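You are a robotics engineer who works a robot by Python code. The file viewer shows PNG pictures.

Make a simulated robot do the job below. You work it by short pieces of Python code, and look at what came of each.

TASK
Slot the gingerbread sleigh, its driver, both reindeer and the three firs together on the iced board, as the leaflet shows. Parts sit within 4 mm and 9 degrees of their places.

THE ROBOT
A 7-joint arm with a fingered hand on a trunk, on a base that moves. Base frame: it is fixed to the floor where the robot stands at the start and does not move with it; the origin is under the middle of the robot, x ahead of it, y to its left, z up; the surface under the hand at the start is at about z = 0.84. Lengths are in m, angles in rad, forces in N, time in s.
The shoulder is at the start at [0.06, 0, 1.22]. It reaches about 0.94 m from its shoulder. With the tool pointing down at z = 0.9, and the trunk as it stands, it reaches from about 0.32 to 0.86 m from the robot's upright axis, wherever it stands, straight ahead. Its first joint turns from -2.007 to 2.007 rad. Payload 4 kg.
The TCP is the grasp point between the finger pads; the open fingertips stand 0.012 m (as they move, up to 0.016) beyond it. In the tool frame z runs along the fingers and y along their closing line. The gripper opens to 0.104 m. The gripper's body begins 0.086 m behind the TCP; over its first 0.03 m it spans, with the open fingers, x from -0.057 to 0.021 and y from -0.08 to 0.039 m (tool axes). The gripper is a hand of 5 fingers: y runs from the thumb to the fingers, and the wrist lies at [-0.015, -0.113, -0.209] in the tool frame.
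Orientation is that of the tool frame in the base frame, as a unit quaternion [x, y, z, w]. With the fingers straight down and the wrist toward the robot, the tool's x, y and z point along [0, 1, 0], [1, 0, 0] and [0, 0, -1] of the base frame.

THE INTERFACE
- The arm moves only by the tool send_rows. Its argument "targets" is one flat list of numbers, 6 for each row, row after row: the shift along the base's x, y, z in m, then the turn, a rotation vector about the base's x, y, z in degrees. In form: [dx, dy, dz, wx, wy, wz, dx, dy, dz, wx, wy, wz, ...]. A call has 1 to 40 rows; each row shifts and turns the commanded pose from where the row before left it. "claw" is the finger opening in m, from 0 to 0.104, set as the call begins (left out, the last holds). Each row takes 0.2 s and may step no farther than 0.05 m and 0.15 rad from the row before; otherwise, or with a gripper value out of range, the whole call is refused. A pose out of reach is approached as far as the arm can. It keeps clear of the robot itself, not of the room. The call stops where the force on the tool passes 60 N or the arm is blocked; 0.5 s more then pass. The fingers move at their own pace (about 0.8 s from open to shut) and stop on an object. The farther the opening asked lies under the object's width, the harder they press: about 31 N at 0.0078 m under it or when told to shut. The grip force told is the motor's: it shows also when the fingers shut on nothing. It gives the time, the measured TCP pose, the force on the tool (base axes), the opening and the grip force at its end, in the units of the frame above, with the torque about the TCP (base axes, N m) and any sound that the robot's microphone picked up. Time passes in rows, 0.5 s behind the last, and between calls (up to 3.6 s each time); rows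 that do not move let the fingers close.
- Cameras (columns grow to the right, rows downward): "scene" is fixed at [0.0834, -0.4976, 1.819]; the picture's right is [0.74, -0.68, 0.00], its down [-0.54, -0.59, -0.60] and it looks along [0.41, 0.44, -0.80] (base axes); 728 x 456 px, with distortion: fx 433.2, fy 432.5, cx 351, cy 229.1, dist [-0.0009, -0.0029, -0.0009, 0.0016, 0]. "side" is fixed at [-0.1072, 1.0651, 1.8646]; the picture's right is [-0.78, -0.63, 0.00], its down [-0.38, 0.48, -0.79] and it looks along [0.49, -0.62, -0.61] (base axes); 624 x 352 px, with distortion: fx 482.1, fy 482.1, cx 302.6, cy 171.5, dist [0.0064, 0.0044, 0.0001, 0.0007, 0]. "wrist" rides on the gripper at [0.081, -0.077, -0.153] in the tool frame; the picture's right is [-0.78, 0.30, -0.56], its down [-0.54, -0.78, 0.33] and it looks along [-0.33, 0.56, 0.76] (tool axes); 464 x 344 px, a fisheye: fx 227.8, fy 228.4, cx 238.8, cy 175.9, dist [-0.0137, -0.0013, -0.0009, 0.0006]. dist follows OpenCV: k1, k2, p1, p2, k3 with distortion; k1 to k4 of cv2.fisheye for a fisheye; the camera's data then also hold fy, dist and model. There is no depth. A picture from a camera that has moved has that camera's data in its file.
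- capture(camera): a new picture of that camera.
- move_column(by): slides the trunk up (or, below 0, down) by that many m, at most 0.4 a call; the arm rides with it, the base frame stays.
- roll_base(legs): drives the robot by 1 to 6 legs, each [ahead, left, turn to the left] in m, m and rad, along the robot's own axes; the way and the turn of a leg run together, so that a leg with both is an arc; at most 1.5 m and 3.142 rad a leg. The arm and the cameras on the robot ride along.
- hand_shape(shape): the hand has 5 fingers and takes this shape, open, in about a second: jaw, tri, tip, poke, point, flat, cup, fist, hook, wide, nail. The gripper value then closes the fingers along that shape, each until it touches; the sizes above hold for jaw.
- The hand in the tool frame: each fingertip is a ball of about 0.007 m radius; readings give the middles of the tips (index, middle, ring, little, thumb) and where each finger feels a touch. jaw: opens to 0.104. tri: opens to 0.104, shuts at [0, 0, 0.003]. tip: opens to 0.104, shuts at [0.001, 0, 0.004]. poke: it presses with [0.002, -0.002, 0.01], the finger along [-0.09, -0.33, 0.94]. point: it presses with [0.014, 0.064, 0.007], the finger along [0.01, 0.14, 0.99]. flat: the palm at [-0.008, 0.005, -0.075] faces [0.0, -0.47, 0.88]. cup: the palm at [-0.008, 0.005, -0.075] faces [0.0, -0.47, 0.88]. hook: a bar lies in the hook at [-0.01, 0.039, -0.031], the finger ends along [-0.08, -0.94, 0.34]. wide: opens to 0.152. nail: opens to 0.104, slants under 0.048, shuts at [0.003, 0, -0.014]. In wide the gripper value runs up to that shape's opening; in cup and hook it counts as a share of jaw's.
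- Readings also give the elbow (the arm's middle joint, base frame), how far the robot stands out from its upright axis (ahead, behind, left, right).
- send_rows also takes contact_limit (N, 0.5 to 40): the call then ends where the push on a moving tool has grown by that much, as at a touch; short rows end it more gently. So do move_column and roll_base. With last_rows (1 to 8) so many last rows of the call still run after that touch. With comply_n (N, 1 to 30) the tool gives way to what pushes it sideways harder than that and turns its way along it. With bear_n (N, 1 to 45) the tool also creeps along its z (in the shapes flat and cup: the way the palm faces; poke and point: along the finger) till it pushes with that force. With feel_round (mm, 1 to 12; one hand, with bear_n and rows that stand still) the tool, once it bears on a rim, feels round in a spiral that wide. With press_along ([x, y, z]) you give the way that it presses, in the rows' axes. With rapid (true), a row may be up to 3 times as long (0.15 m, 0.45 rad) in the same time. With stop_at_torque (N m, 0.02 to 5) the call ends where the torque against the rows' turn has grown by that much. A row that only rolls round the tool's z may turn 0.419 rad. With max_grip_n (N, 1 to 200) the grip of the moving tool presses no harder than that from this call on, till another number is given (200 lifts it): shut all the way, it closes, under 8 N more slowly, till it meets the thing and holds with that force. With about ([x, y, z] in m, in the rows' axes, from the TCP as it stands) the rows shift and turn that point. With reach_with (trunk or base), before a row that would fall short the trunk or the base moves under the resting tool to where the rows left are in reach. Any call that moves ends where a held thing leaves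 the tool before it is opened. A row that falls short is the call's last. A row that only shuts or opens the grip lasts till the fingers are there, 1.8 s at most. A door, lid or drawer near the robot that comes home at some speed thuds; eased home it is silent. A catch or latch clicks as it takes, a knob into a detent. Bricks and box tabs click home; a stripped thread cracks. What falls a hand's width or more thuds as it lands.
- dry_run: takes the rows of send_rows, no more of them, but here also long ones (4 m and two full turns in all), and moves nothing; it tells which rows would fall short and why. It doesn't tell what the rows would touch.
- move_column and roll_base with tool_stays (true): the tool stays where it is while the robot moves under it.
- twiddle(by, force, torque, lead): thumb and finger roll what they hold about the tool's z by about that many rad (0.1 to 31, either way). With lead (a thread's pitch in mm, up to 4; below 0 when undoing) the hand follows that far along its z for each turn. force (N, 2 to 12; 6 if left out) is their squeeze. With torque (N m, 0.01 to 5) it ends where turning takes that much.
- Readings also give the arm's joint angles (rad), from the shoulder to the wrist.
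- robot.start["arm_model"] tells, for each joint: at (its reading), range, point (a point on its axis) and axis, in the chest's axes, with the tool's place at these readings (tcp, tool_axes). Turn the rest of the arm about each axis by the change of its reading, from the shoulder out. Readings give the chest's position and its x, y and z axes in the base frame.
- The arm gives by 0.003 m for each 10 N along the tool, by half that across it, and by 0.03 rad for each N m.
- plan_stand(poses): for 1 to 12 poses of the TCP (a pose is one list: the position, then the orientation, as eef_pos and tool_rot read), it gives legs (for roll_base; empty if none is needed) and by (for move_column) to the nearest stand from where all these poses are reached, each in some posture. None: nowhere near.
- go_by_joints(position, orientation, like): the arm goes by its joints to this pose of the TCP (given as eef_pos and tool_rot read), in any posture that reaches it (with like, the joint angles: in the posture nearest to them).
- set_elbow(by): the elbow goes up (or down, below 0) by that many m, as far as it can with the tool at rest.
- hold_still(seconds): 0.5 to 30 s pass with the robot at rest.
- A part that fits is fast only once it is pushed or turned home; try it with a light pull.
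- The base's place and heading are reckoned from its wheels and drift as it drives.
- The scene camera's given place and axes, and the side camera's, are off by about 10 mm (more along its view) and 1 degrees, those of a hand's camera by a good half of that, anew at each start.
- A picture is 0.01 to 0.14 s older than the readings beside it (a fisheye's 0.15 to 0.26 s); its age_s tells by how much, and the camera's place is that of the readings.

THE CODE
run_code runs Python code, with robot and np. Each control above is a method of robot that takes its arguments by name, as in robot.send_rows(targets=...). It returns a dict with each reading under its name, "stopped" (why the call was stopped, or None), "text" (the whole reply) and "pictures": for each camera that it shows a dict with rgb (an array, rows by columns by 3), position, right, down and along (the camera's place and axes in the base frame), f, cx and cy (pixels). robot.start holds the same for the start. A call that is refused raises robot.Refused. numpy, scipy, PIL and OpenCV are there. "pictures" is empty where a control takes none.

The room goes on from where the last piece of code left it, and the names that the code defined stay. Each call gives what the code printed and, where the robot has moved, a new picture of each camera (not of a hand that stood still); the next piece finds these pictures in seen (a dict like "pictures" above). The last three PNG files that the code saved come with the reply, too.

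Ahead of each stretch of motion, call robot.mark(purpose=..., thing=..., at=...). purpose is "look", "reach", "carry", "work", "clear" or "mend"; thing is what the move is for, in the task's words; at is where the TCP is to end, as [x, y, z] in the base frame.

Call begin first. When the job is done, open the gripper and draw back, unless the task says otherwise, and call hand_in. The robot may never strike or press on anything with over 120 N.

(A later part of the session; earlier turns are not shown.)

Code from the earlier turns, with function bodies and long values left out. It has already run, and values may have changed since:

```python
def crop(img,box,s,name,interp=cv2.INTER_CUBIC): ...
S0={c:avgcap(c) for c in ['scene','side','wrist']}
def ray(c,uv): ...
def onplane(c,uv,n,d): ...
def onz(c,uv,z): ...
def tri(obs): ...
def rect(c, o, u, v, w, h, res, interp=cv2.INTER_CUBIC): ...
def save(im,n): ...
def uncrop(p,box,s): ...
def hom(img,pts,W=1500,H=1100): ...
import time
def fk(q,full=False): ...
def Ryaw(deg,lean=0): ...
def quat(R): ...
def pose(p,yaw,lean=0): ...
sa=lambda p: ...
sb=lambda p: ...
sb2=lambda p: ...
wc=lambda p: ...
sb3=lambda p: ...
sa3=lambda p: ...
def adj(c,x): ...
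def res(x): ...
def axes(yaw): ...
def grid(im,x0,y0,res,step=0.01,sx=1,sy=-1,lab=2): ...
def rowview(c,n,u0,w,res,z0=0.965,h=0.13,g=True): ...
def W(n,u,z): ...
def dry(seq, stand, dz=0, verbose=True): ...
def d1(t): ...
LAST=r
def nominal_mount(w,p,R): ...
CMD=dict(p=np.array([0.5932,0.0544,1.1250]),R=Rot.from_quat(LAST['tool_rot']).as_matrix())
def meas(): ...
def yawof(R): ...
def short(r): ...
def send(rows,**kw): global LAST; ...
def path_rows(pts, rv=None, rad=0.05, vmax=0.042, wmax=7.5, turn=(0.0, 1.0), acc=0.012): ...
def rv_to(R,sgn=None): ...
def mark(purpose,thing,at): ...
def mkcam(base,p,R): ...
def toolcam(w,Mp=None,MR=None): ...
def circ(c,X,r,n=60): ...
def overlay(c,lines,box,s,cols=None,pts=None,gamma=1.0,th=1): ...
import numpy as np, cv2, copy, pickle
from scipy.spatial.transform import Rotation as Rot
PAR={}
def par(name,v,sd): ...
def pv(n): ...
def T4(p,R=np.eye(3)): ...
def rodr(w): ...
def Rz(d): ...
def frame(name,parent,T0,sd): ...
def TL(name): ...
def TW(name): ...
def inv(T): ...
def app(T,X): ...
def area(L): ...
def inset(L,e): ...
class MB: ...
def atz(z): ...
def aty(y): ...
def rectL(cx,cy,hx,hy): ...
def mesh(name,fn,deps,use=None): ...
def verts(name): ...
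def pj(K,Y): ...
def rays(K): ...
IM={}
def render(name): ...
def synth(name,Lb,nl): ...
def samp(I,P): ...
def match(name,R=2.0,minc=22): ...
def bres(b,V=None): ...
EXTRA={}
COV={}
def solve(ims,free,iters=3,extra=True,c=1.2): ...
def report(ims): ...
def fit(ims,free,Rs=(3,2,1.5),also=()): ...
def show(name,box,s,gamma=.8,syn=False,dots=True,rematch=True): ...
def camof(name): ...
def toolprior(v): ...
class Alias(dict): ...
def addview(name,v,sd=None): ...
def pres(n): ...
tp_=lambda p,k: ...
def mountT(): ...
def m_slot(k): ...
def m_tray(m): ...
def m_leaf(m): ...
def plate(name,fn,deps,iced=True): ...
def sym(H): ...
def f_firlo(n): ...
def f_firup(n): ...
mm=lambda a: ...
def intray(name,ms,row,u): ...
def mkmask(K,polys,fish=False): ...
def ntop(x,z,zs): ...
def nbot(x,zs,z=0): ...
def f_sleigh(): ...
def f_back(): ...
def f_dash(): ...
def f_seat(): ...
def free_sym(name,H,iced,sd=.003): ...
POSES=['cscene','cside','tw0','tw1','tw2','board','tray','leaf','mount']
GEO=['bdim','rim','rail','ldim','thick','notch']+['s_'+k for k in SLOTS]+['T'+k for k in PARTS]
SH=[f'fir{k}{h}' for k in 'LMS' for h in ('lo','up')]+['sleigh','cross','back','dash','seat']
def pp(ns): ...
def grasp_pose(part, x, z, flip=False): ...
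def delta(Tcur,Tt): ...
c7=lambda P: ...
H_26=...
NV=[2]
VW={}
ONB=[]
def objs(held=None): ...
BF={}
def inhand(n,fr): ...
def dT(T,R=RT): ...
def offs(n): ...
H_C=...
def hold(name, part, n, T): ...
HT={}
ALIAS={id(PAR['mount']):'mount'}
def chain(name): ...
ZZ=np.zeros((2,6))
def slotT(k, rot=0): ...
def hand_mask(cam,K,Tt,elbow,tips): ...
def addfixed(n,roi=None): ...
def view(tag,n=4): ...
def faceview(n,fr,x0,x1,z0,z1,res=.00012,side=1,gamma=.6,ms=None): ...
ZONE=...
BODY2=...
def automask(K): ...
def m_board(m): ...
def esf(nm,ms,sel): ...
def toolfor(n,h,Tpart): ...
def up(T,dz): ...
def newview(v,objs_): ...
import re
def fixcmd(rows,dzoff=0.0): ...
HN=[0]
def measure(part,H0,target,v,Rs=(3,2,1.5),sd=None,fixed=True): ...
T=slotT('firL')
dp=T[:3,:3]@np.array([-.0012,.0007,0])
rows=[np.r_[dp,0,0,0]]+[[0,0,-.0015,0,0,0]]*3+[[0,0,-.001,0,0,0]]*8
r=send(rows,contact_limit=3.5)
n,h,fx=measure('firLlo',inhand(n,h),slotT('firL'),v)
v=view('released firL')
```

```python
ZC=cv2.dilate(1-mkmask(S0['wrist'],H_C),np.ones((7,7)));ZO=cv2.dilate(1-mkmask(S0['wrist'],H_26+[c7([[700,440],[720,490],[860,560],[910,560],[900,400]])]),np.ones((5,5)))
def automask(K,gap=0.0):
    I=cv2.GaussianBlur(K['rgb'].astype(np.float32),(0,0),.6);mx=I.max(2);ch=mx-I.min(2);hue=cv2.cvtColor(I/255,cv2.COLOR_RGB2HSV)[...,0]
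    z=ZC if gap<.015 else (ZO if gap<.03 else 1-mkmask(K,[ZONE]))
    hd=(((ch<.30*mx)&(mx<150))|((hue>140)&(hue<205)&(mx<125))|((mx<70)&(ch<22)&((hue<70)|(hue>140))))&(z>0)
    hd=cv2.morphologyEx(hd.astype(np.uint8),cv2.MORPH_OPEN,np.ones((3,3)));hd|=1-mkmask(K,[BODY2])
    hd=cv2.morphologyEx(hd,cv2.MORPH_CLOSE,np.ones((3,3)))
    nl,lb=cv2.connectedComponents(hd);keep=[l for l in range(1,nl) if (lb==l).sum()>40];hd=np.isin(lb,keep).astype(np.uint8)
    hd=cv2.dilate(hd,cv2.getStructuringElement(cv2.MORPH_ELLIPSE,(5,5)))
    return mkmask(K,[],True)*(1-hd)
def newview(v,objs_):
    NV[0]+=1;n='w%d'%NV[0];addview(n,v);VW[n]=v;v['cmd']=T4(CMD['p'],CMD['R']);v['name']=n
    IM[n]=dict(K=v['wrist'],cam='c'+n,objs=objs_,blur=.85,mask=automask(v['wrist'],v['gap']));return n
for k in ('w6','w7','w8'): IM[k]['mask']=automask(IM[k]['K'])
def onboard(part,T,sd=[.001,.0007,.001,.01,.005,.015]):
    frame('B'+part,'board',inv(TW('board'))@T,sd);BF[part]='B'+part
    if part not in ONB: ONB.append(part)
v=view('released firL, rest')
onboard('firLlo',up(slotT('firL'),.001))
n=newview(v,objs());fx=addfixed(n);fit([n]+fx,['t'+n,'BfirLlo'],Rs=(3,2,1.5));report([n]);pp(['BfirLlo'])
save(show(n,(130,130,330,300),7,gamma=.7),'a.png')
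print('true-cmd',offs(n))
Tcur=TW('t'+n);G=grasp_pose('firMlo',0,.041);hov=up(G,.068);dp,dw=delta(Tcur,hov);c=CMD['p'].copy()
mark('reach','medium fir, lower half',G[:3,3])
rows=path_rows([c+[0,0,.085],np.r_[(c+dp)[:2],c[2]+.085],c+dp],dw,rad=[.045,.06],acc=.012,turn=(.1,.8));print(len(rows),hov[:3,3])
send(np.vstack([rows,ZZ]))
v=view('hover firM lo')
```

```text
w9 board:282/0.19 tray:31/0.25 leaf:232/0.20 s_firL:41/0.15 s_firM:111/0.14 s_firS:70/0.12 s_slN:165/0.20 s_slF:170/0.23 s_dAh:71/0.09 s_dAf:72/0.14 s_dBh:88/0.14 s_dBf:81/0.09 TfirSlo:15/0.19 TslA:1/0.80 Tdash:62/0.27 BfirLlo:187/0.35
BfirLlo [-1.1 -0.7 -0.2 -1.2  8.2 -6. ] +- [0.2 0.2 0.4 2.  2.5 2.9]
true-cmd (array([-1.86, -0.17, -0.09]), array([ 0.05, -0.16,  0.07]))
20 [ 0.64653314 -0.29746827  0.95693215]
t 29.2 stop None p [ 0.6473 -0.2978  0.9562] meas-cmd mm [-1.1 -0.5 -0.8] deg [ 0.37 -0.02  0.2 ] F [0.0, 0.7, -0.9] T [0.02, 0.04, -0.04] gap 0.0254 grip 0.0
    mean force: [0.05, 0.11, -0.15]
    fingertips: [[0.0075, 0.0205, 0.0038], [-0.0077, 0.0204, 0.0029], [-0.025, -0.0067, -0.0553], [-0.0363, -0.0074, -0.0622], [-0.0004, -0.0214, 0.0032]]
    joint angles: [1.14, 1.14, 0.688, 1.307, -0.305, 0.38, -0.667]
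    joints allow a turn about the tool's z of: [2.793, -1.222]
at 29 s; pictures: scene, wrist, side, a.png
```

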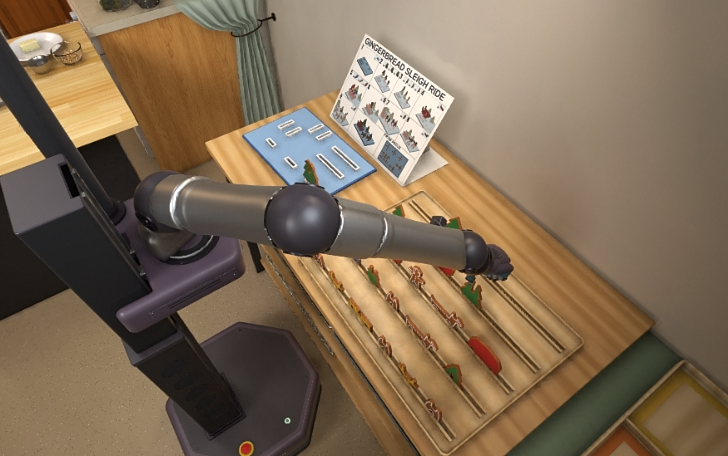

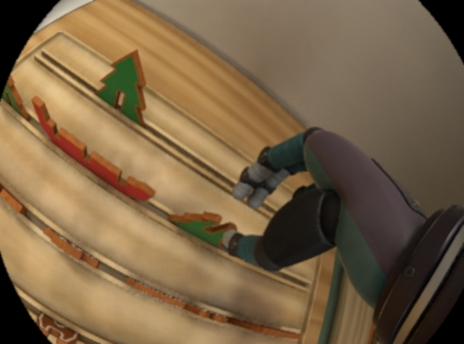

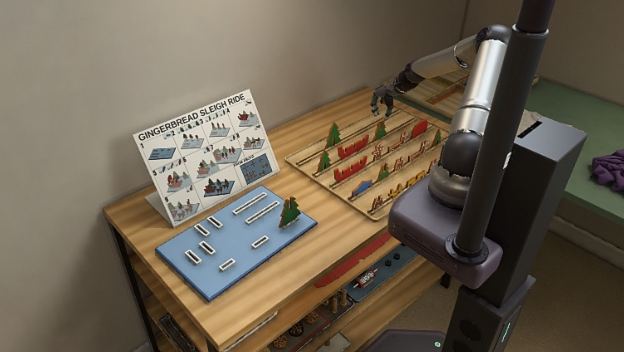

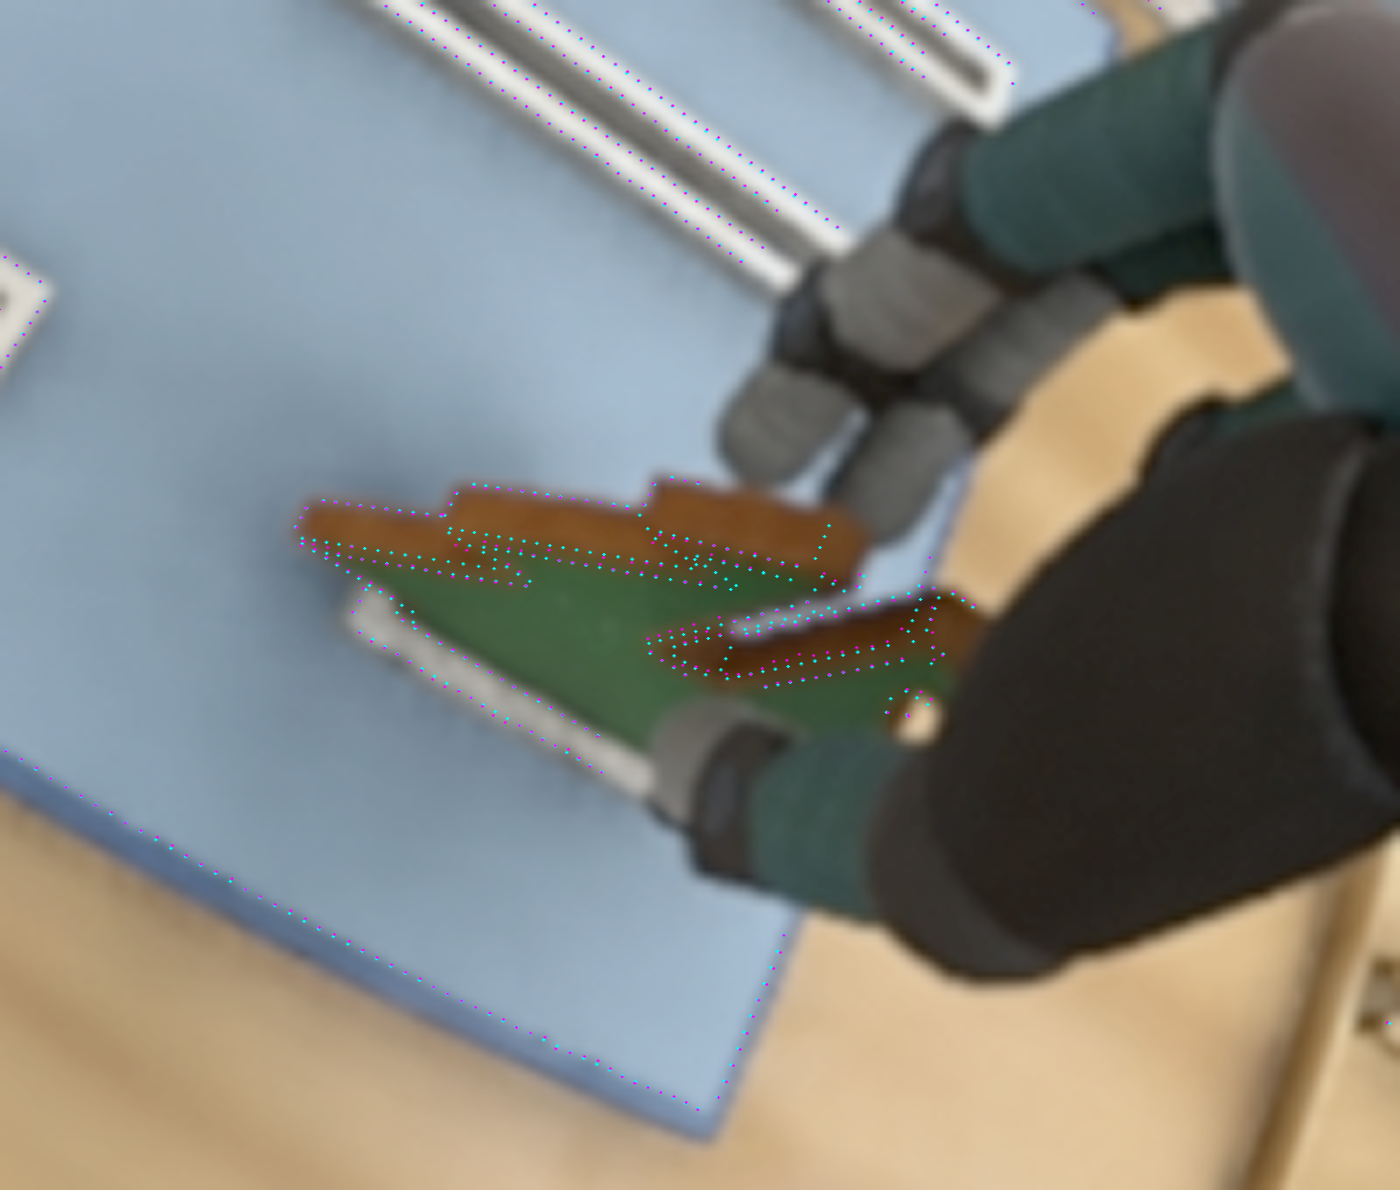

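```python
par('tab',[.0135],.002)
def firtie(k):
    def f():
        lo=pv(f'fir{k}lo');u=pv(f'fir{k}up');t=pv('tab')[0]
        b3=u[6]*(u[7]+t-lo[9])/(u[7]-u[4])
        return np.array([lo[1]-t,lo[2]-u[0],lo[3]-u[1]-t,lo[4]-u[2],lo[5]-u[3],lo[6]-u[4]-t,lo[7]-u[5],lo[8]-u[6],(lo[10]-b3)*.2,(lo[0]-pv('s_fir'+k)[2]+.0008)])/.0003
    return f
for k in 'LMS': EXTRA['tie'+k]=(firtie(k),[f'fir{k}lo',f'fir{k}up','tab'])
PAR['firMlo']['v'][:]=PAR['firMlo']['mu'][:]=mm([21,13.5,37.5,48.5,20.5,29,76.5,12,19.7,89,10,52])
SH+=['tab']
n=newview(v,objs());fit([n],['t'+n],Rs=(3,2))
def allfree():
    return list(dict.fromkeys(POSES+GEO+SH+['t'+k for k in VW]+[ALIAS[id(PAR['H'+k])] for k in HT]+list(BF.values())))
t0=time.time()
fit([n,'sd0','sc0'],allfree(),Rs=(2,1.5),also=[k for k in IM if k not in (n,'sd0','sc0')]);print(time.time()-t0)
pp(['t'+n,'mount','thick','notch','tab','firLlo','firLup','firMlo','firMup','firSlo','firSup','sleigh','TfirMlo','tray','board','rail']);report([n,'sd0'])
print('true-cmd',[offs(k) for k in VW])
save(show(n,(20,40,260,300),5,gamma=.8),'a.png')
G=grasp_pose('firMlo',0,.041);print(delta(TW('t'+n),G))
```

```text
57.75253915786743
tw10 [-0.4 -0.1 -0.1  0.8 -0.7  0.3] +- [0.4 0.6 0.5 1.  1.1 1. ]
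mount [-1.7  2.   2.9  1.8 -2.8 -3.7] +- [0.3 0.4 0.7 1.6 1.3 1.4]
thick [3.2 0.5 2.4] +- [0. 0. 0.]
notch [4.2 0.3 3. ] +- [0.  0.1 0.3]
tab [12.9] +- [0.2]
firLlo [ 25.5  14.2  45.7  53.8  24.7  35.4  87.8  14.7  24.1 102.8  10.2  58.9] +- [0.2 0.2 0.1 0.3 0.1 0.1 0.3 0.1 0.1 0.3 0.1 0.3]
firLup [ 46.1  41.4  24.7  35.4  75.5  15.1  24.3 111.   48.5] +- [0.2 0.3 0.2 0.1 0.2 0.1 0.1 0.3 0.3]
firMlo [20.8 13.3 37.2 46.5 21.6 29.  74.6 13.8 19.7 82.9  9.7 46.9] +- [0.3 0.3 0.2 0.4 0.3 0.2 0.4 0.3 0.2 0.4 0.3 0.4]
firMup [36.8 33.6 21.3 29.  61.9 13.6 19.9 91.7 37.2] +- [0.1 0.4 0.3 0.1 0.3 0.3 0.1 0.3 0.6]
firSlo [16.9 13.  28.8 39.4 19.1 23.2 62.7 11.3 15.9 70.6  7.9 42.6] +- [0.3 0.3 0.5 0.5 0.5 0.3 0.5 0.4 0.3 0.5 0.6 0.7]
firSup [29.  26.6 19.3 23.2 49.8 11.2 15.9 75.6 30.5] +- [0.5 0.6 0.5 0.2 0.6 0.4 0.2 0.7 0.8]
sleigh [ 58.5 -61.   13.7  74.2  32.2  79.2  72.4  63.7  73.1  57.9  50.3  44.9  32.4 -58.2  52.9 -78.9  55.6 -77.3  27.7] +- [0.3 0.7 0.6 0.3 0.6 0.2 0.3 0.2 0.3 0.3 0.2 0.1 0.3 0.3 0.4 0.2 0.4 0.3 0.8]
TfirMlo [ 0.8 -0.1  0.   2.8  0.  -9.2] +- [0.5 0.2 0.  2.6 0.  2.3]
tray [  1.4   0.    2.8   1.1  -2.5 -10.5] +- [0.5 0.  0.7 1.  1.3 1.2]
board [-0.3  2.  -0.8  0.2  1.6  0.2] +- [0.6 0.5 0.7 1.  1.3 1.3]
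rail [  84.8    4.5    5.2   11.1  135.4 -424.1] +- [0.  0.  0.  0.2 0.4 0.8]
w10 tray:1112/0.25 TfirLup:250/0.24 TfirMup:58/0.25 TfirMlo:137/0.61 TslA:45/0.26 TslB:293/0.30 Tback:95/0.28
sd0 board:187/0.23 tray:463/0.18 leaf:163/0.11 s_firL:35/0.18 s_firM:31/0.18 s_firS:30/0.20 s_slN:70/0.15 s_slF:64/0.21 s_dAh:32/0.22 s_dAf:32/0.23 s_dBh:34/0.27 s_dBf:34/0.24 TfirLlo:48/0.18 TfirLup:57/0.26 TfirMup:35/0.22 TfirMlo:39/0.46 TfirSlo:28/0.56 TfirSup:29/0.18 TslA:50/0.31 TslB:52/0.37 Tback:30/0.31 Tdash:41/0.21 Tseat:24/0.27
true-cmd [(array([-2.29,  0.48,  2.97]), array([ 0.04, -0.09,  0.16])), (array([-2.84,  1.07,  0.  ]), array([ 0.03, -0.13,  0.19])), (array([-1.92, -1.19,  0.16]), array([-0.01,  0.18, -0.05])), (array([-1.43, -1.06,  0.12]), array([ 0.28, -0.03, -0.06])), (array([-0.64,  0.23,  0.04]), array([ 0.04, -0.09,  0.04])), (array([-0.78, -0.48,  0.63]), array([ 0.04, -0.09,  0.04])), (array([-1.67, -0.26,  0.02]), array([ 0.05, -0.16,  0.04])), (array([-1.47, -1.39, -0.37]), array([0.24, 0.05, 0.16]))]
(array([-0.00023551,  0.00027157, -0.06653907]), array([-0.20906324, -0.20823951, -0.20298153]))
at 29 s; pictures: a.png
```

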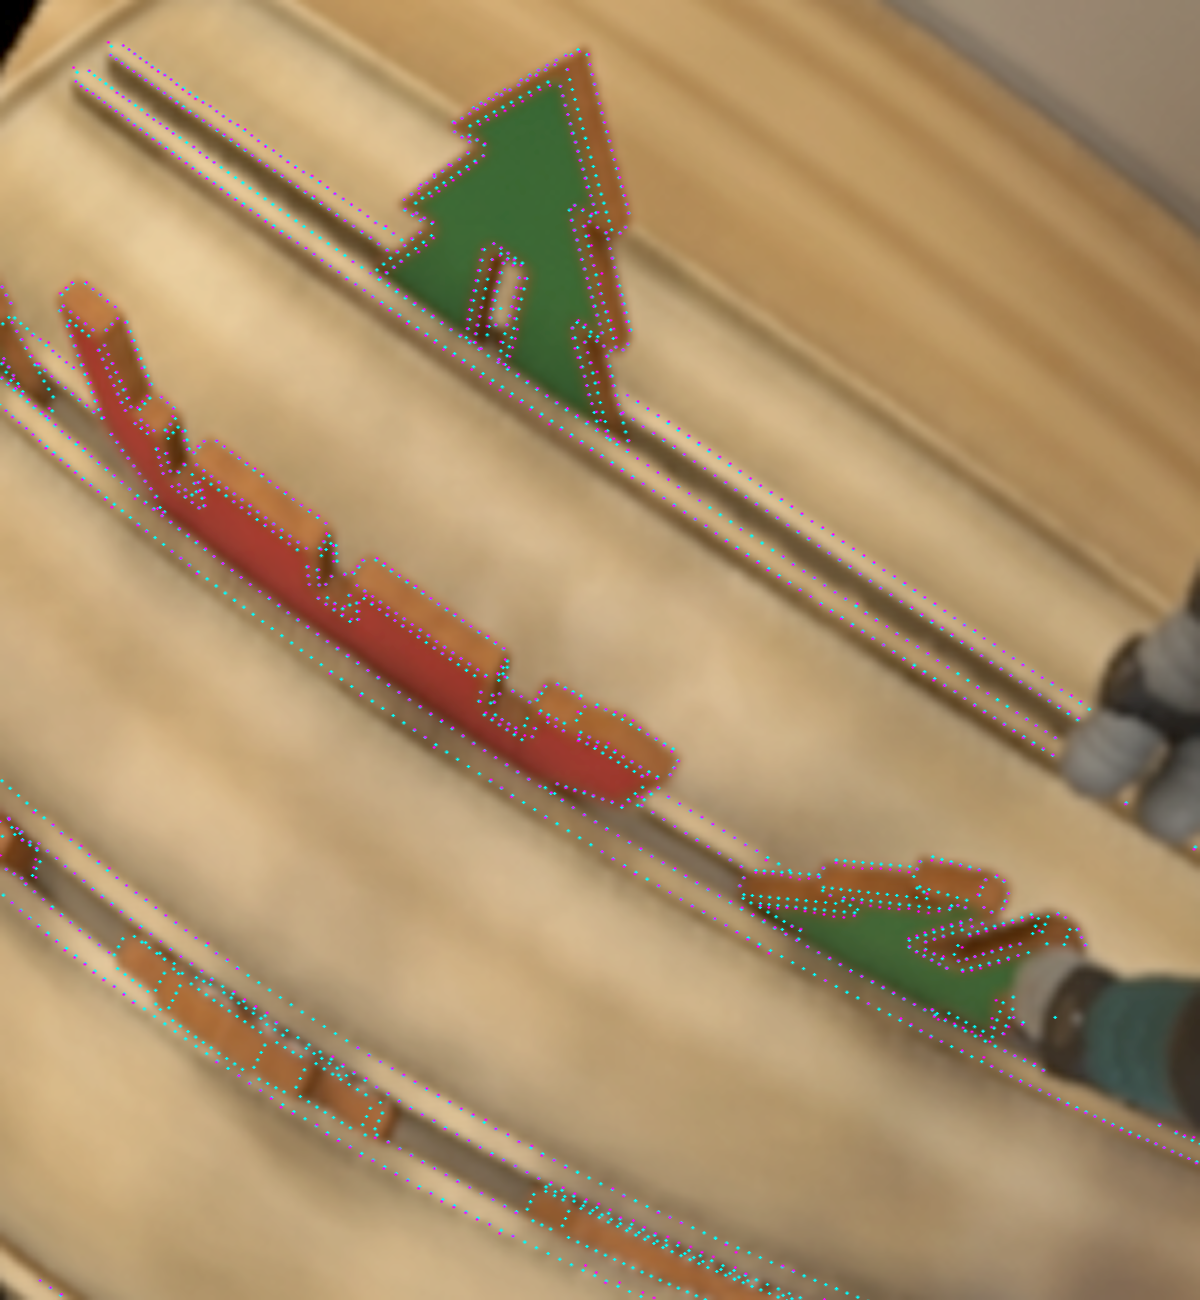

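```python
G=grasp_pose('firMlo',0,.038);dp,dw=delta(TW('t'+n),G);c=CMD['p'].copy();print(G[:3,3])
rows=path_rows([c+dp],dw,vmax=.022,acc=.009,turn=(0,.6));print(len(rows))
send(np.vstack([rows,ZZ]))
v=view('at firM lo')
def firtie(k):
    def f():
        lo=pv(f'fir{k}lo');u=pv(f'fir{k}up');t=pv('tab')[0]
        return np.array([lo[1]-t,lo[2]-u[0],lo[3]-u[1]-t,lo[4]-u[2],lo[5]-u[3],lo[6]-u[4]-t,lo[7]-u[5],lo[8]-u[6],(lo[0]-pv('s_fir'+k)[2]+.0008)*2])/.001
    return f
for k in 'LMS': EXTRA['tie'+k]=(firtie(k),[f'fir{k}lo',f'fir{k}up','tab'])
PAR['firMlo']['v'][:]=mm([21,13.5,37,46.5,21.5,29,74.5,13.5,19.7,86,9.5,50]);PAR['TfirMlo']['v'][5]=0
n=newview(v,objs());fit([n],['t'+n],Rs=(3,))
fit([n,'w10'],['t'+n,'tw10','TfirMlo','firMlo'],Rs=(3,2,1.5),also=['sd0','sc0']);report([n,'w10']);pp(['TfirMlo','firMlo'])
print('part in tool',dT(inhand(n,'TfirMlo')),'true-cmd',offs(n))
save(show(n,(160,170,290,270),10,gamma=.7),'a.png')
save(np.hstack([faceview(k,'TfirMlo',-.045,.045,-.005,.1,res=.0002,ms='firMlo',gamma=1) for k in (n,'w10','sc0')]),'b.png')
```

```text
[ 0.64667894 -0.29841086  0.88710803]
6
t 30.9 stop None p [ 0.6462 -0.2972  0.8863] meas-cmd mm [-2.  -0.2 -1.2] deg [ 0.14 -0.19 -0.16] F [0.9, -0.8, -0.2] T [0.01, 0.02, -0.04] gap 0.0254 grip 0.1
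    mean force: [-0.42, -0.16, -0.07]
    fingertips: [[0.0075, 0.0205, 0.0038], [-0.0077, 0.0204, 0.0029], [-0.025, -0.0067, -0.0553], [-0.0363, -0.0074, -0.0622], [-0.0004, -0.0214, 0.0032]]
    joint angles: [1.121, 1.279, 0.656, 1.269, -0.33, 0.276, -0.705]
    joints allow a turn about the tool's z of: [2.618, -1.222]
w11 tray:1042/0.37 TfirLup:285/0.39 TfirMup:4/1.08 TfirMlo:177/0.40 TslA:2/0.25 TslB:416/0.46 Tback:67/0.29
w10 tray:1096/0.25 TfirLup:244/0.28 TfirMup:54/0.21 TfirMlo:142/0.44 TslA:43/0.27 TslB:295/0.27 Tback:100/0.23
TfirMlo [ 1.2 -0.   0.  -4.7  0.  -1.1] +- [0.1 0.2 0.  2.5 0.  2.5]
firMlo [21.2 13.9 37.3 45.5 20.4 29.  74.3 12.9 19.4 84.4 10.5 48.3] +- [0.3 0.5 0.2 0.4 0.2 0.2 0.5 0.3 0.3 0.3 0.3 0.4]
part in tool (array([-1.97,  0.68, 40.72]), array([-0.22,  0.02, -0.73])) true-cmd (array([-1.94,  1.12, -0.95]), array([ 0.26, -0.15, -0.1 ]))
at 31 s; pictures: scene, wrist, side, a.png, b.png
```

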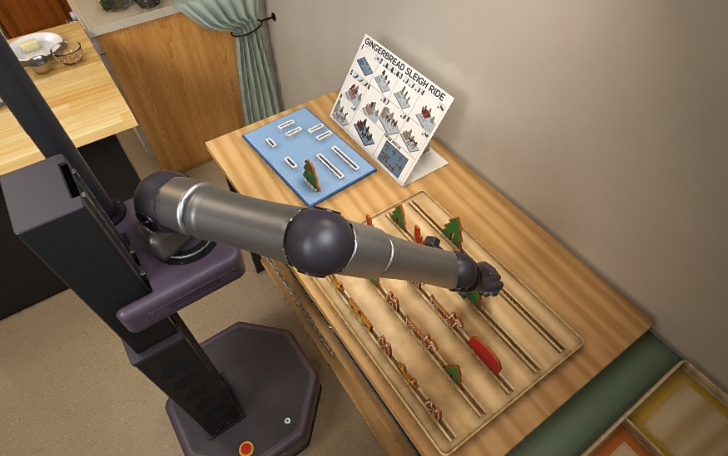

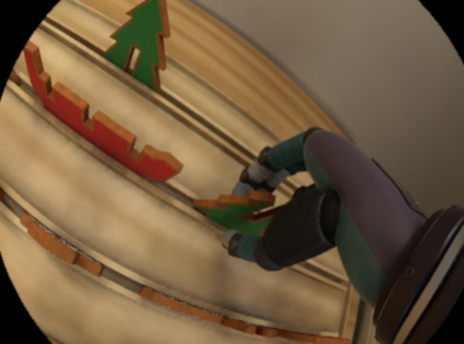

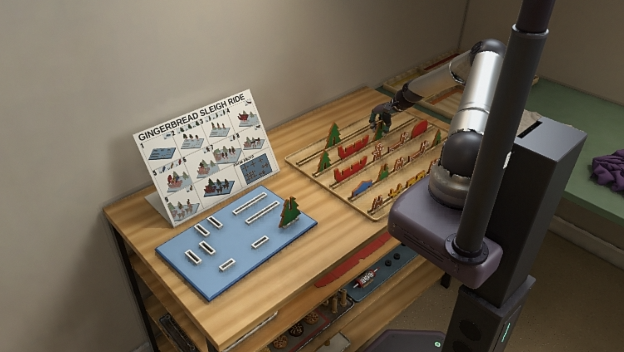

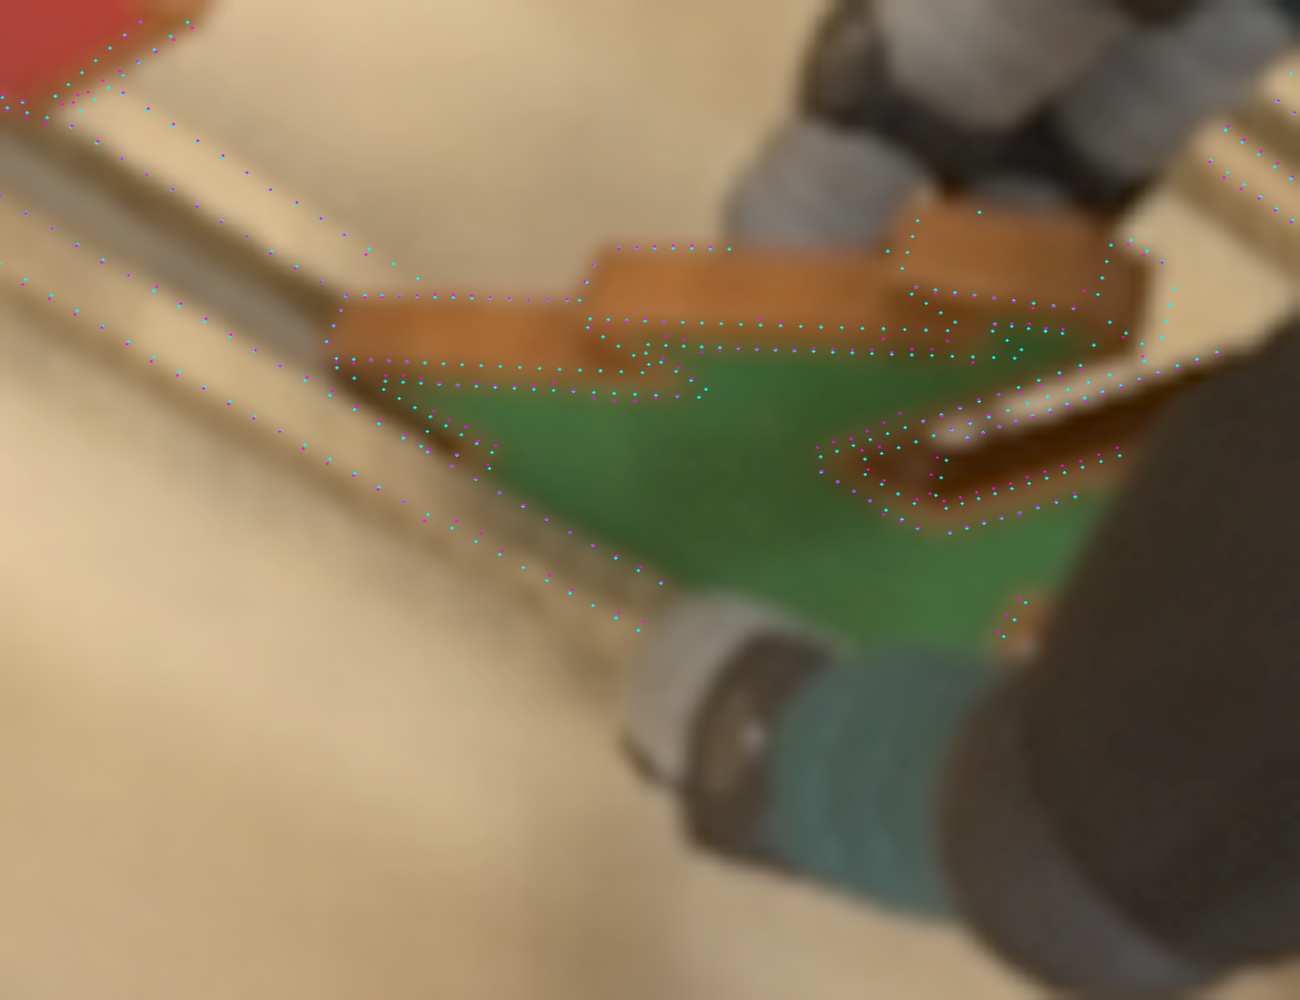

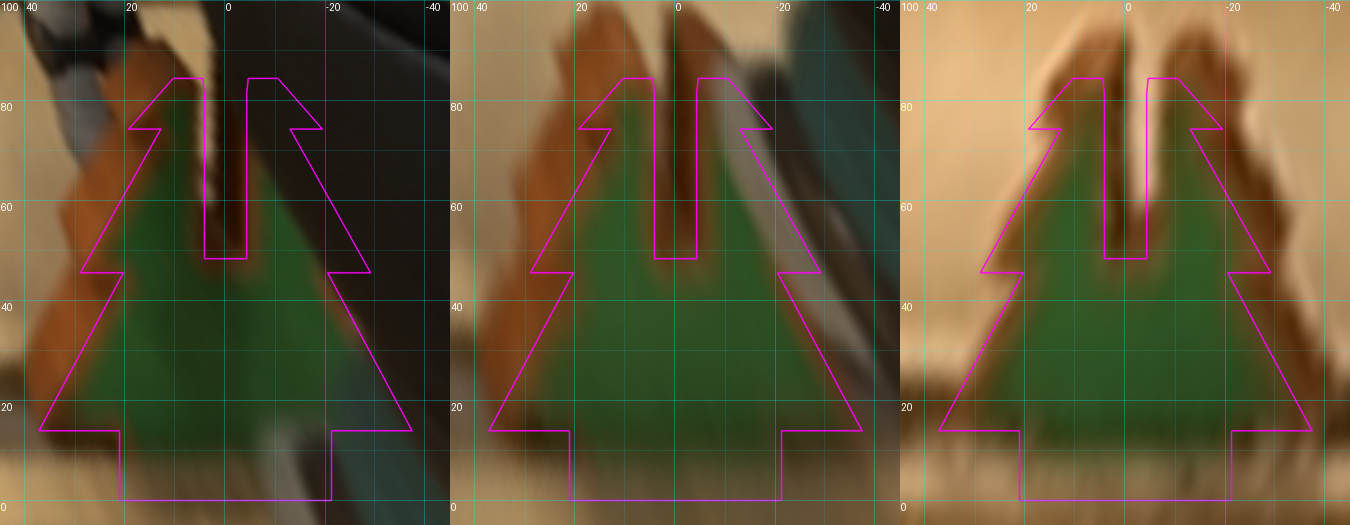

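```python
n_pre=n
send([0]*6,claw=0.0,max_grip_n=7)
v=view('closed firM lo')
crop(v['wrist']['rgb'],(160,170,290,270),10,'c.png',cv2.INTER_CUBIC)
crop(VW[n_pre]['wrist']['rgb'],(10,30,200,200),7,'a.png',cv2.INTER_CUBIC)
save(faceview(n_pre,'TslB',-.09,.09,-.005,.09,res=.00013,ms='sleigh',gamma=.8),'b.png')
```

```text
t 32.4 stop None p [ 0.6462 -0.2971  0.8862] meas-cmd mm [-2.  -0.1 -1.3] deg [ 0.14 -0.19 -0.16] F [0.8, -0.5, 0.4] T [0.01, 0.0, 0.04] gap 0.0 grip 6.9
    mean force: [0.16, -0.24, 0.38]
    fingertips: [[0.0093, 0.0067, 0.0051], [-0.009, 0.0073, 0.0044], [-0.0249, -0.0069, -0.058], [-0.036, -0.0083, -0.064], [0.0001, -0.0096, 0.0029]]
    touch: [[0.0093, 0.0019, 0.0044], [-0.009, 0.0032, 0.0039], -, -, [0.0002, -0.0045, 0.0024]]
    joint angles: [1.121, 1.279, 0.656, 1.269, -0.33, 0.276, -0.705]
    joints allow a turn about the tool's z of: [2.618, -1.222]
at 32 s; pictures: scene, wrist, side, c.png, a.png, b.png
```

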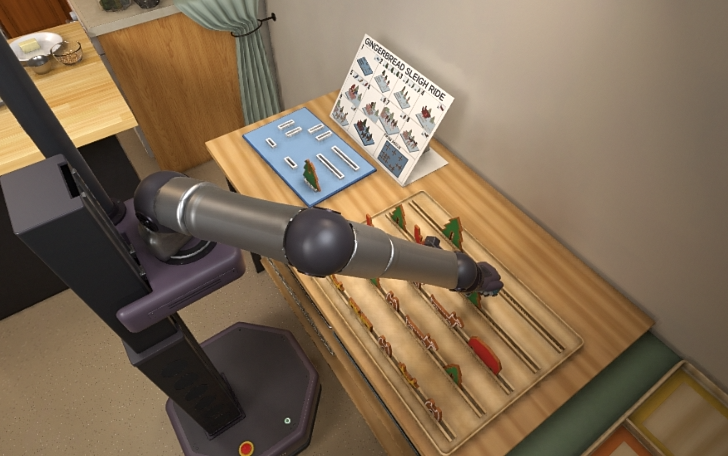

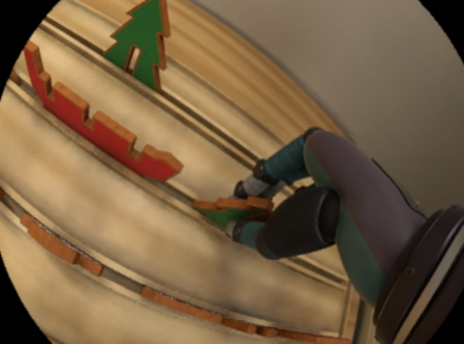

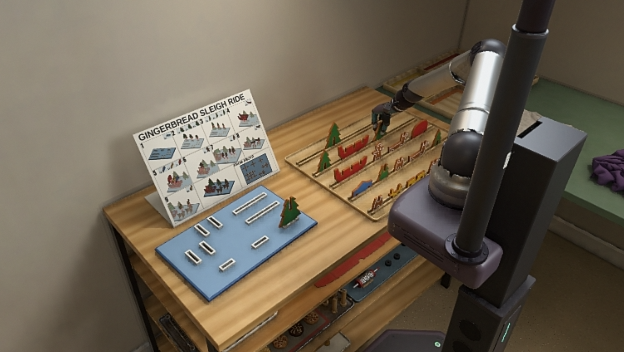

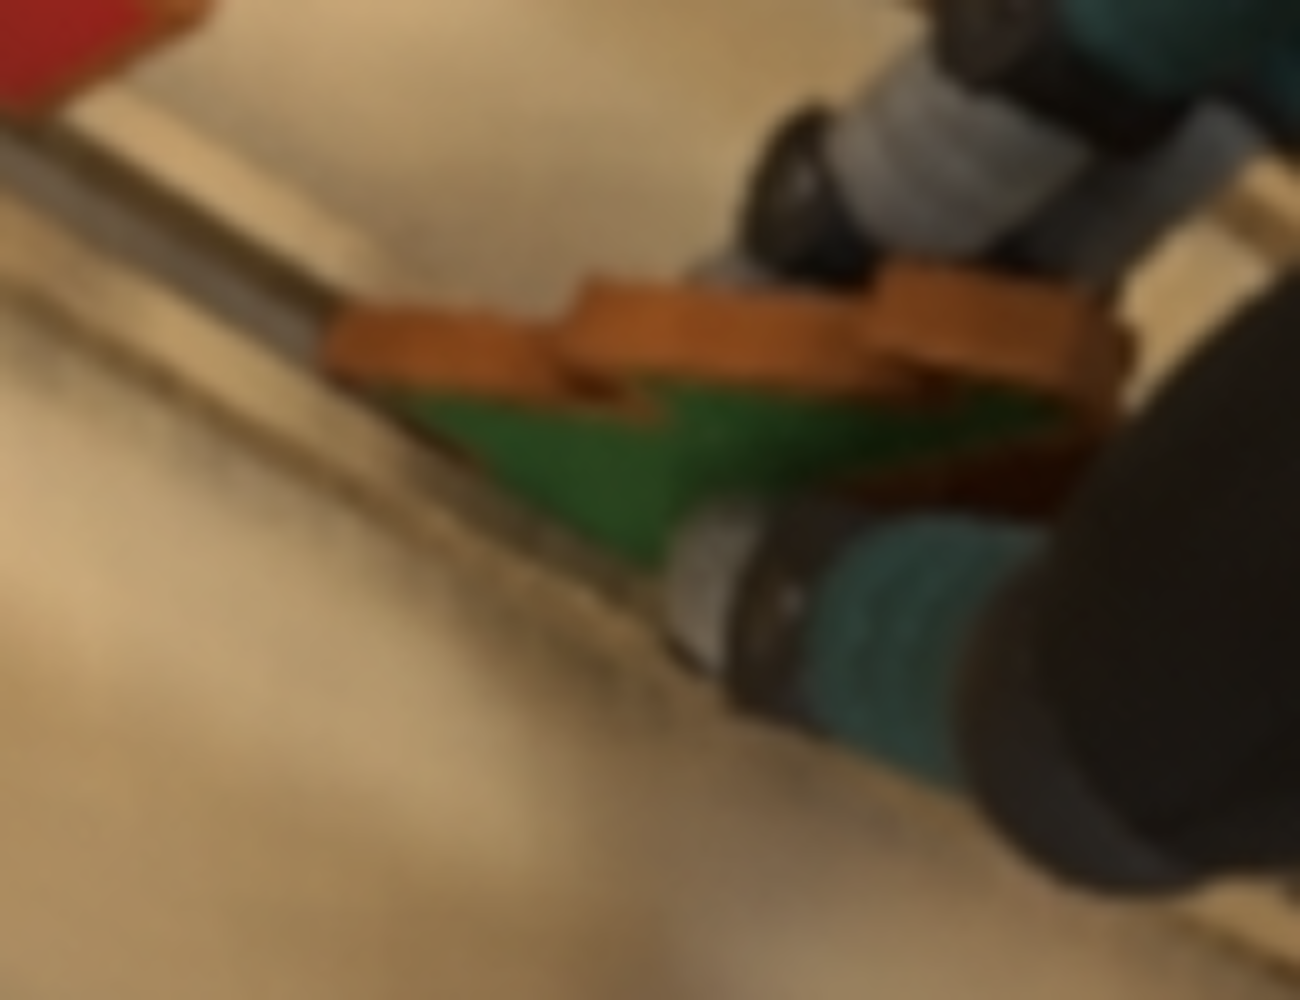

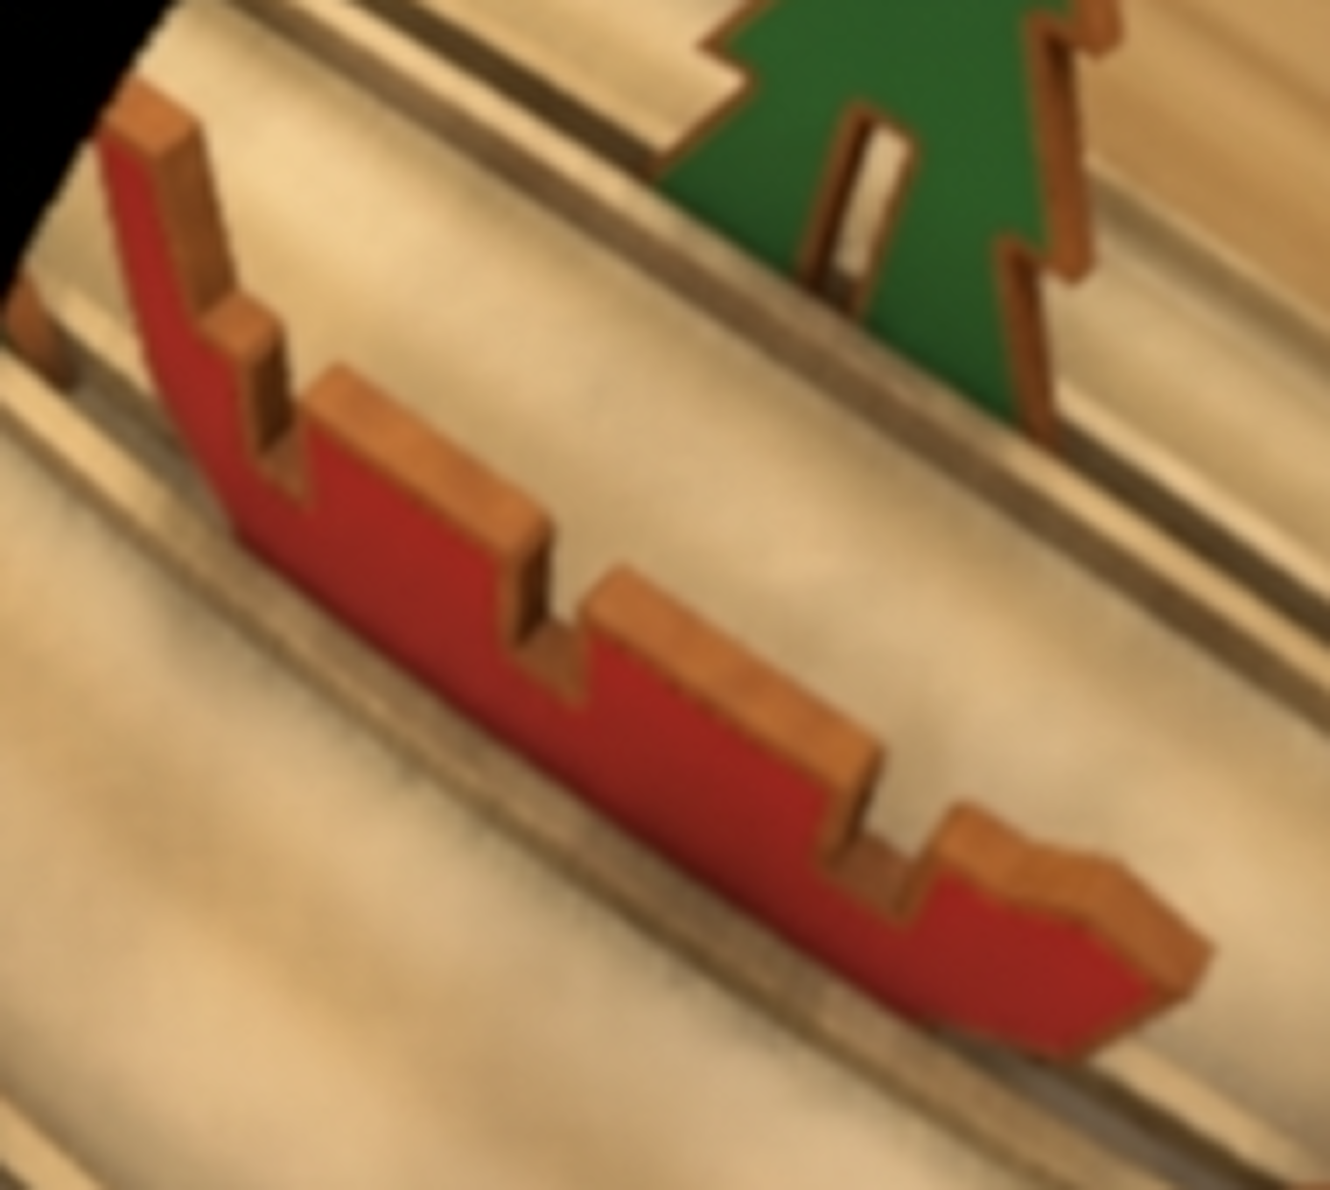

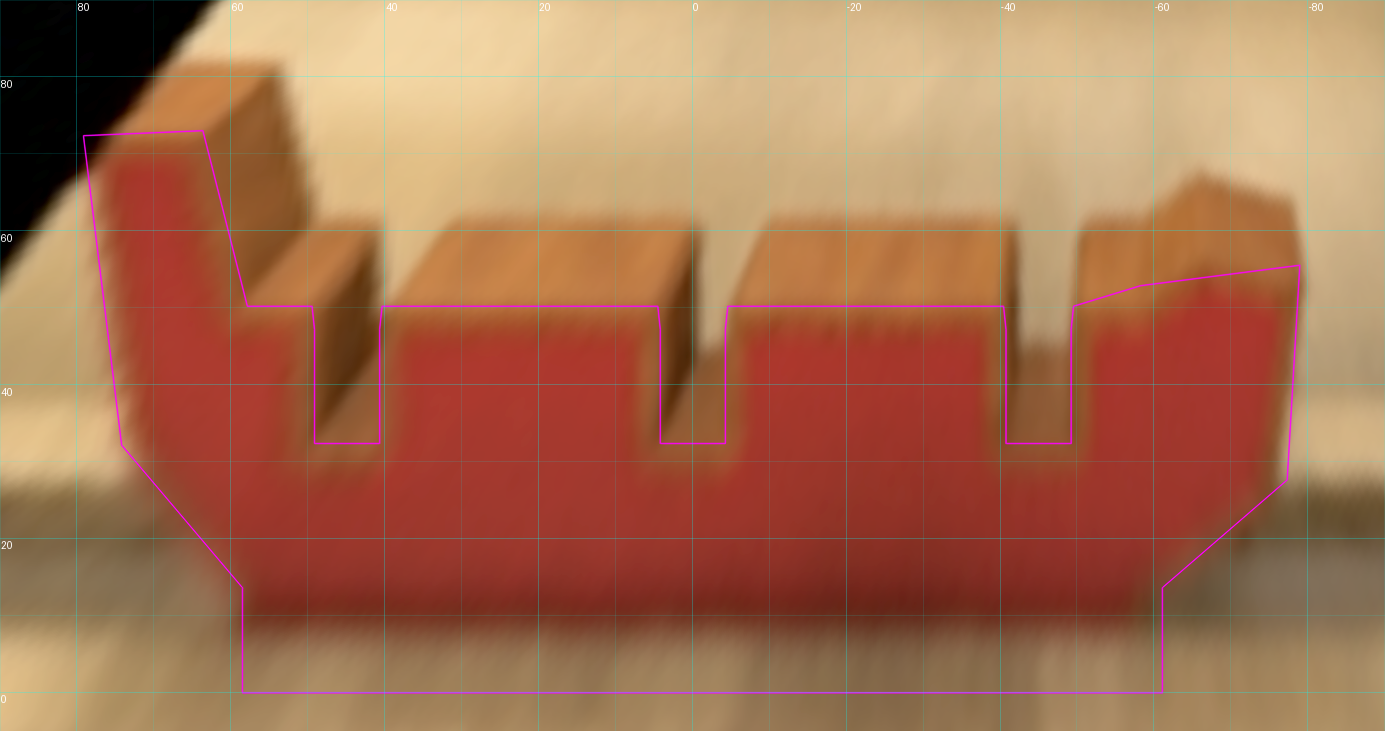

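```python
PAR['notch']['v'][1:]=PAR['notch']['mu'][1:]=[.00002,.0003];PAR['notch']['sd'][1:]=0
par('sleigh',mm([59.6,-59.6,13,74,31,79,73,63.7,58,50.3,45,32.4,-60,-66,55,-78,52,-76,28]),.002)
def f_sleigh():
    xa,xb,th,x1,z1,x2,z2,x3,x4,zt,p,zs,x5,x6,z6,x7,z7,x8,z8=pv('sleigh')
    return np.array([[xb,0],[xa,0],[xa,th],[x1,z1],[x2,z2],[x3,z2],[x4,zt]]+ntop(p,zt,zs)+ntop(0,zt,zs)+ntop(-p,zt,zs)+[[x5,zt],[x6,z6],[x7,z7],[x8,z8],[xb,th]])
plate('sleigh',f_sleigh,['sleigh','notch'])
for k in ('w6scene','w6side','w7scene','w7side','w8scene','w8side','w6','w7','w8','w4'): IM[k]['off']=True
def live(): return [k for k in IM if not IM[k].get('off')]
for k in IM:
    if 'M' in IM[k]: IM[k]['M']=[b for b in IM[k]['M'] if b['ms']!='sleigh']
def allfree():
    L=live();fr=set()
    for k in L:
        fr|=set(chain(IM[k]['cam']))
        for b in IM[k].get('M',[]): fr|=set(chain(b['fr']))
    return list(dict.fromkeys(POSES+GEO+SH+sorted(fr)))
t0=time.time();fit(live(),allfree(),Rs=(1.5,1.5));print(time.time()-t0)
pp(['mount','thick','notch','tab','firLlo','firLup','firMlo','firMup','firSlo','firSup','sleigh','tray','board','rail','rim','BfirLlo']);report(['w5','w10','w11','sd0'])
print('true-cmd',[offs(k) for k in VW if k in live()])
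```

```text
80.7585802078247
mount [-1.6  1.9  2.6  1.7 -3.4 -4. ] +- [0.4 0.4 0.8 1.6 1.5 1.6]
thick [3.2 0.4 2.6] +- [0. 0. 0.]
notch [4.3 0.  0.3] +- [0. 0. 0.]
tab [12.4] +- [0.4]
firLlo [ 25.7  13.5  45.6  52.7  24.5  35.6  87.1  14.8  24.2 101.9  10.4  57.8] +- [0.2 0.3 0.1 0.3 0.2 0.1 0.3 0.1 0.1 0.3 0.1 0.3]
firLup [ 46.5  41.1  24.2  35.1  74.9  15.2  24.3 110.1  47.1] +- [0.2 0.3 0.1 0.1 0.2 0.1 0.1 0.3 0.3]
firMlo [21.  13.3 37.5 45.3 20.4 29.2 74.1 12.9 19.4 83.6 10.6 47.5] +- [0.3 0.4 0.2 0.4 0.3 0.2 0.5 0.3 0.3 0.3 0.3 0.4]
firMup [36.6 34.  21.1 29.1 62.5 12.4 19.8 91.7 38. ] +- [0.2 0.5 0.4 0.2 0.4 0.4 0.2 0.4 0.6]
firSlo [16.9 13.2 28.2 39.6 19.4 23.1 63.  10.7 15.7 70.5  6.4 41.9] +- [0.4 0.7 0.6 0.7 0.6 0.4 0.6 0.7 0.4 0.6 0.6 0.8]
firSup [28.7 27.6 19.8 23.2 50.5 10.2 15.8 75.7 30.7] +- [0.7 0.9 0.7 0.3 0.8 0.6 0.3 0.9 1.1]
sleigh [ 59.4 -59.8  12.7  73.3  30.4  79.3  72.3  63.6  58.7  49.7  44.9  32.  -57.9 -66.2  55.8 -79.5  52.1 -75.8  24.7] +- [0.3 0.5 0.5 0.2 0.6 0.2 0.3 0.1 0.1 0.2 0.1 0.3 0.3 0.3 0.3 0.1 0.3 0.2 0.6]
tray [  0.9   0.    3.2   0.7  -2.  -10.3] +- [0.6 0.  0.8 1.  1.3 1.3]
board [-0.8  2.  -0.5  0.   0.9  0.6] +- [0.8 0.5 0.8 1.1 1.4 1.3]
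rail [  84.8    4.4    5.4   11.1  135.4 -424.1] +- [0.1 0.  0.  0.2 0.5 0.7]
rim [14.   4.1  4.8] +- [0. 0. 0.]
BfirLlo [-0.6 -0.3  1.5  3.8  2.2 -4. ] +- [0.2 0.2 0.5 2.5 3.  3. ]
w5 board:286/0.15 tray:66/0.15 leaf:217/0.13 s_firL:100/0.14 s_firM:98/0.11 s_firS:65/0.16 s_slN:181/0.22 s_slF:172/0.22 s_dAh:66/0.16 s_dAf:61/0.11 s_dBh:79/0.12 s_dBf:76/0.11 TfirSlo:40/0.26 TslA:73/0.39 Tdash:61/0.25 Hbw5:159/0.22
w10 tray:1120/0.20 TfirLup:252/0.25 TfirMup:53/0.26 TfirMlo:140/0.44 TslA:48/0.22 TslB:314/0.19 Tback:100/0.21
w11 tray:1047/0.31 TfirLup:289/0.24 TfirMup:5/0.42 TfirMlo:169/0.39 TslA:1/0.78 TslB:448/0.29 Tback:67/0.23
sd0 board:187/0.27 tray:467/0.19 leaf:162/0.11 s_firL:35/0.19 s_firM:32/0.17 s_firS:30/0.19 s_slN:69/0.14 s_slF:61/0.20 s_dAh:32/0.20 s_dAf:31/0.23 s_dBh:35/0.27 s_dBf:35/0.29 TfirLlo:54/0.26 TfirLup:59/0.23 TfirMup:35/0.23 TfirMlo:37/0.37 TfirSlo:30/0.38 TfirSup:28/0.24 TslA:54/0.25 TslB:49/0.30 Tback:29/0.34 Tdash:44/0.23 Tseat:30/0.24
true-cmd [(array([-2.51,  0.4 ,  2.95]), array([ 0.06, -0.05,  0.17])), (array([-2.33, -1.31,  0.12]), array([-0.03,  0.14, -0.04])), (array([-2.07, -0.32, -0.04]), array([ 0.03, -0.19,  0.04])), (array([-1.82, -1.83, -0.32]), array([0.16, 0.02, 0.14])), (array([-2.23,  0.76, -0.79]), array([ 0.16, -0.15, -0.12]))]
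at 32 s; pictures: none, as the robot has not moved
```

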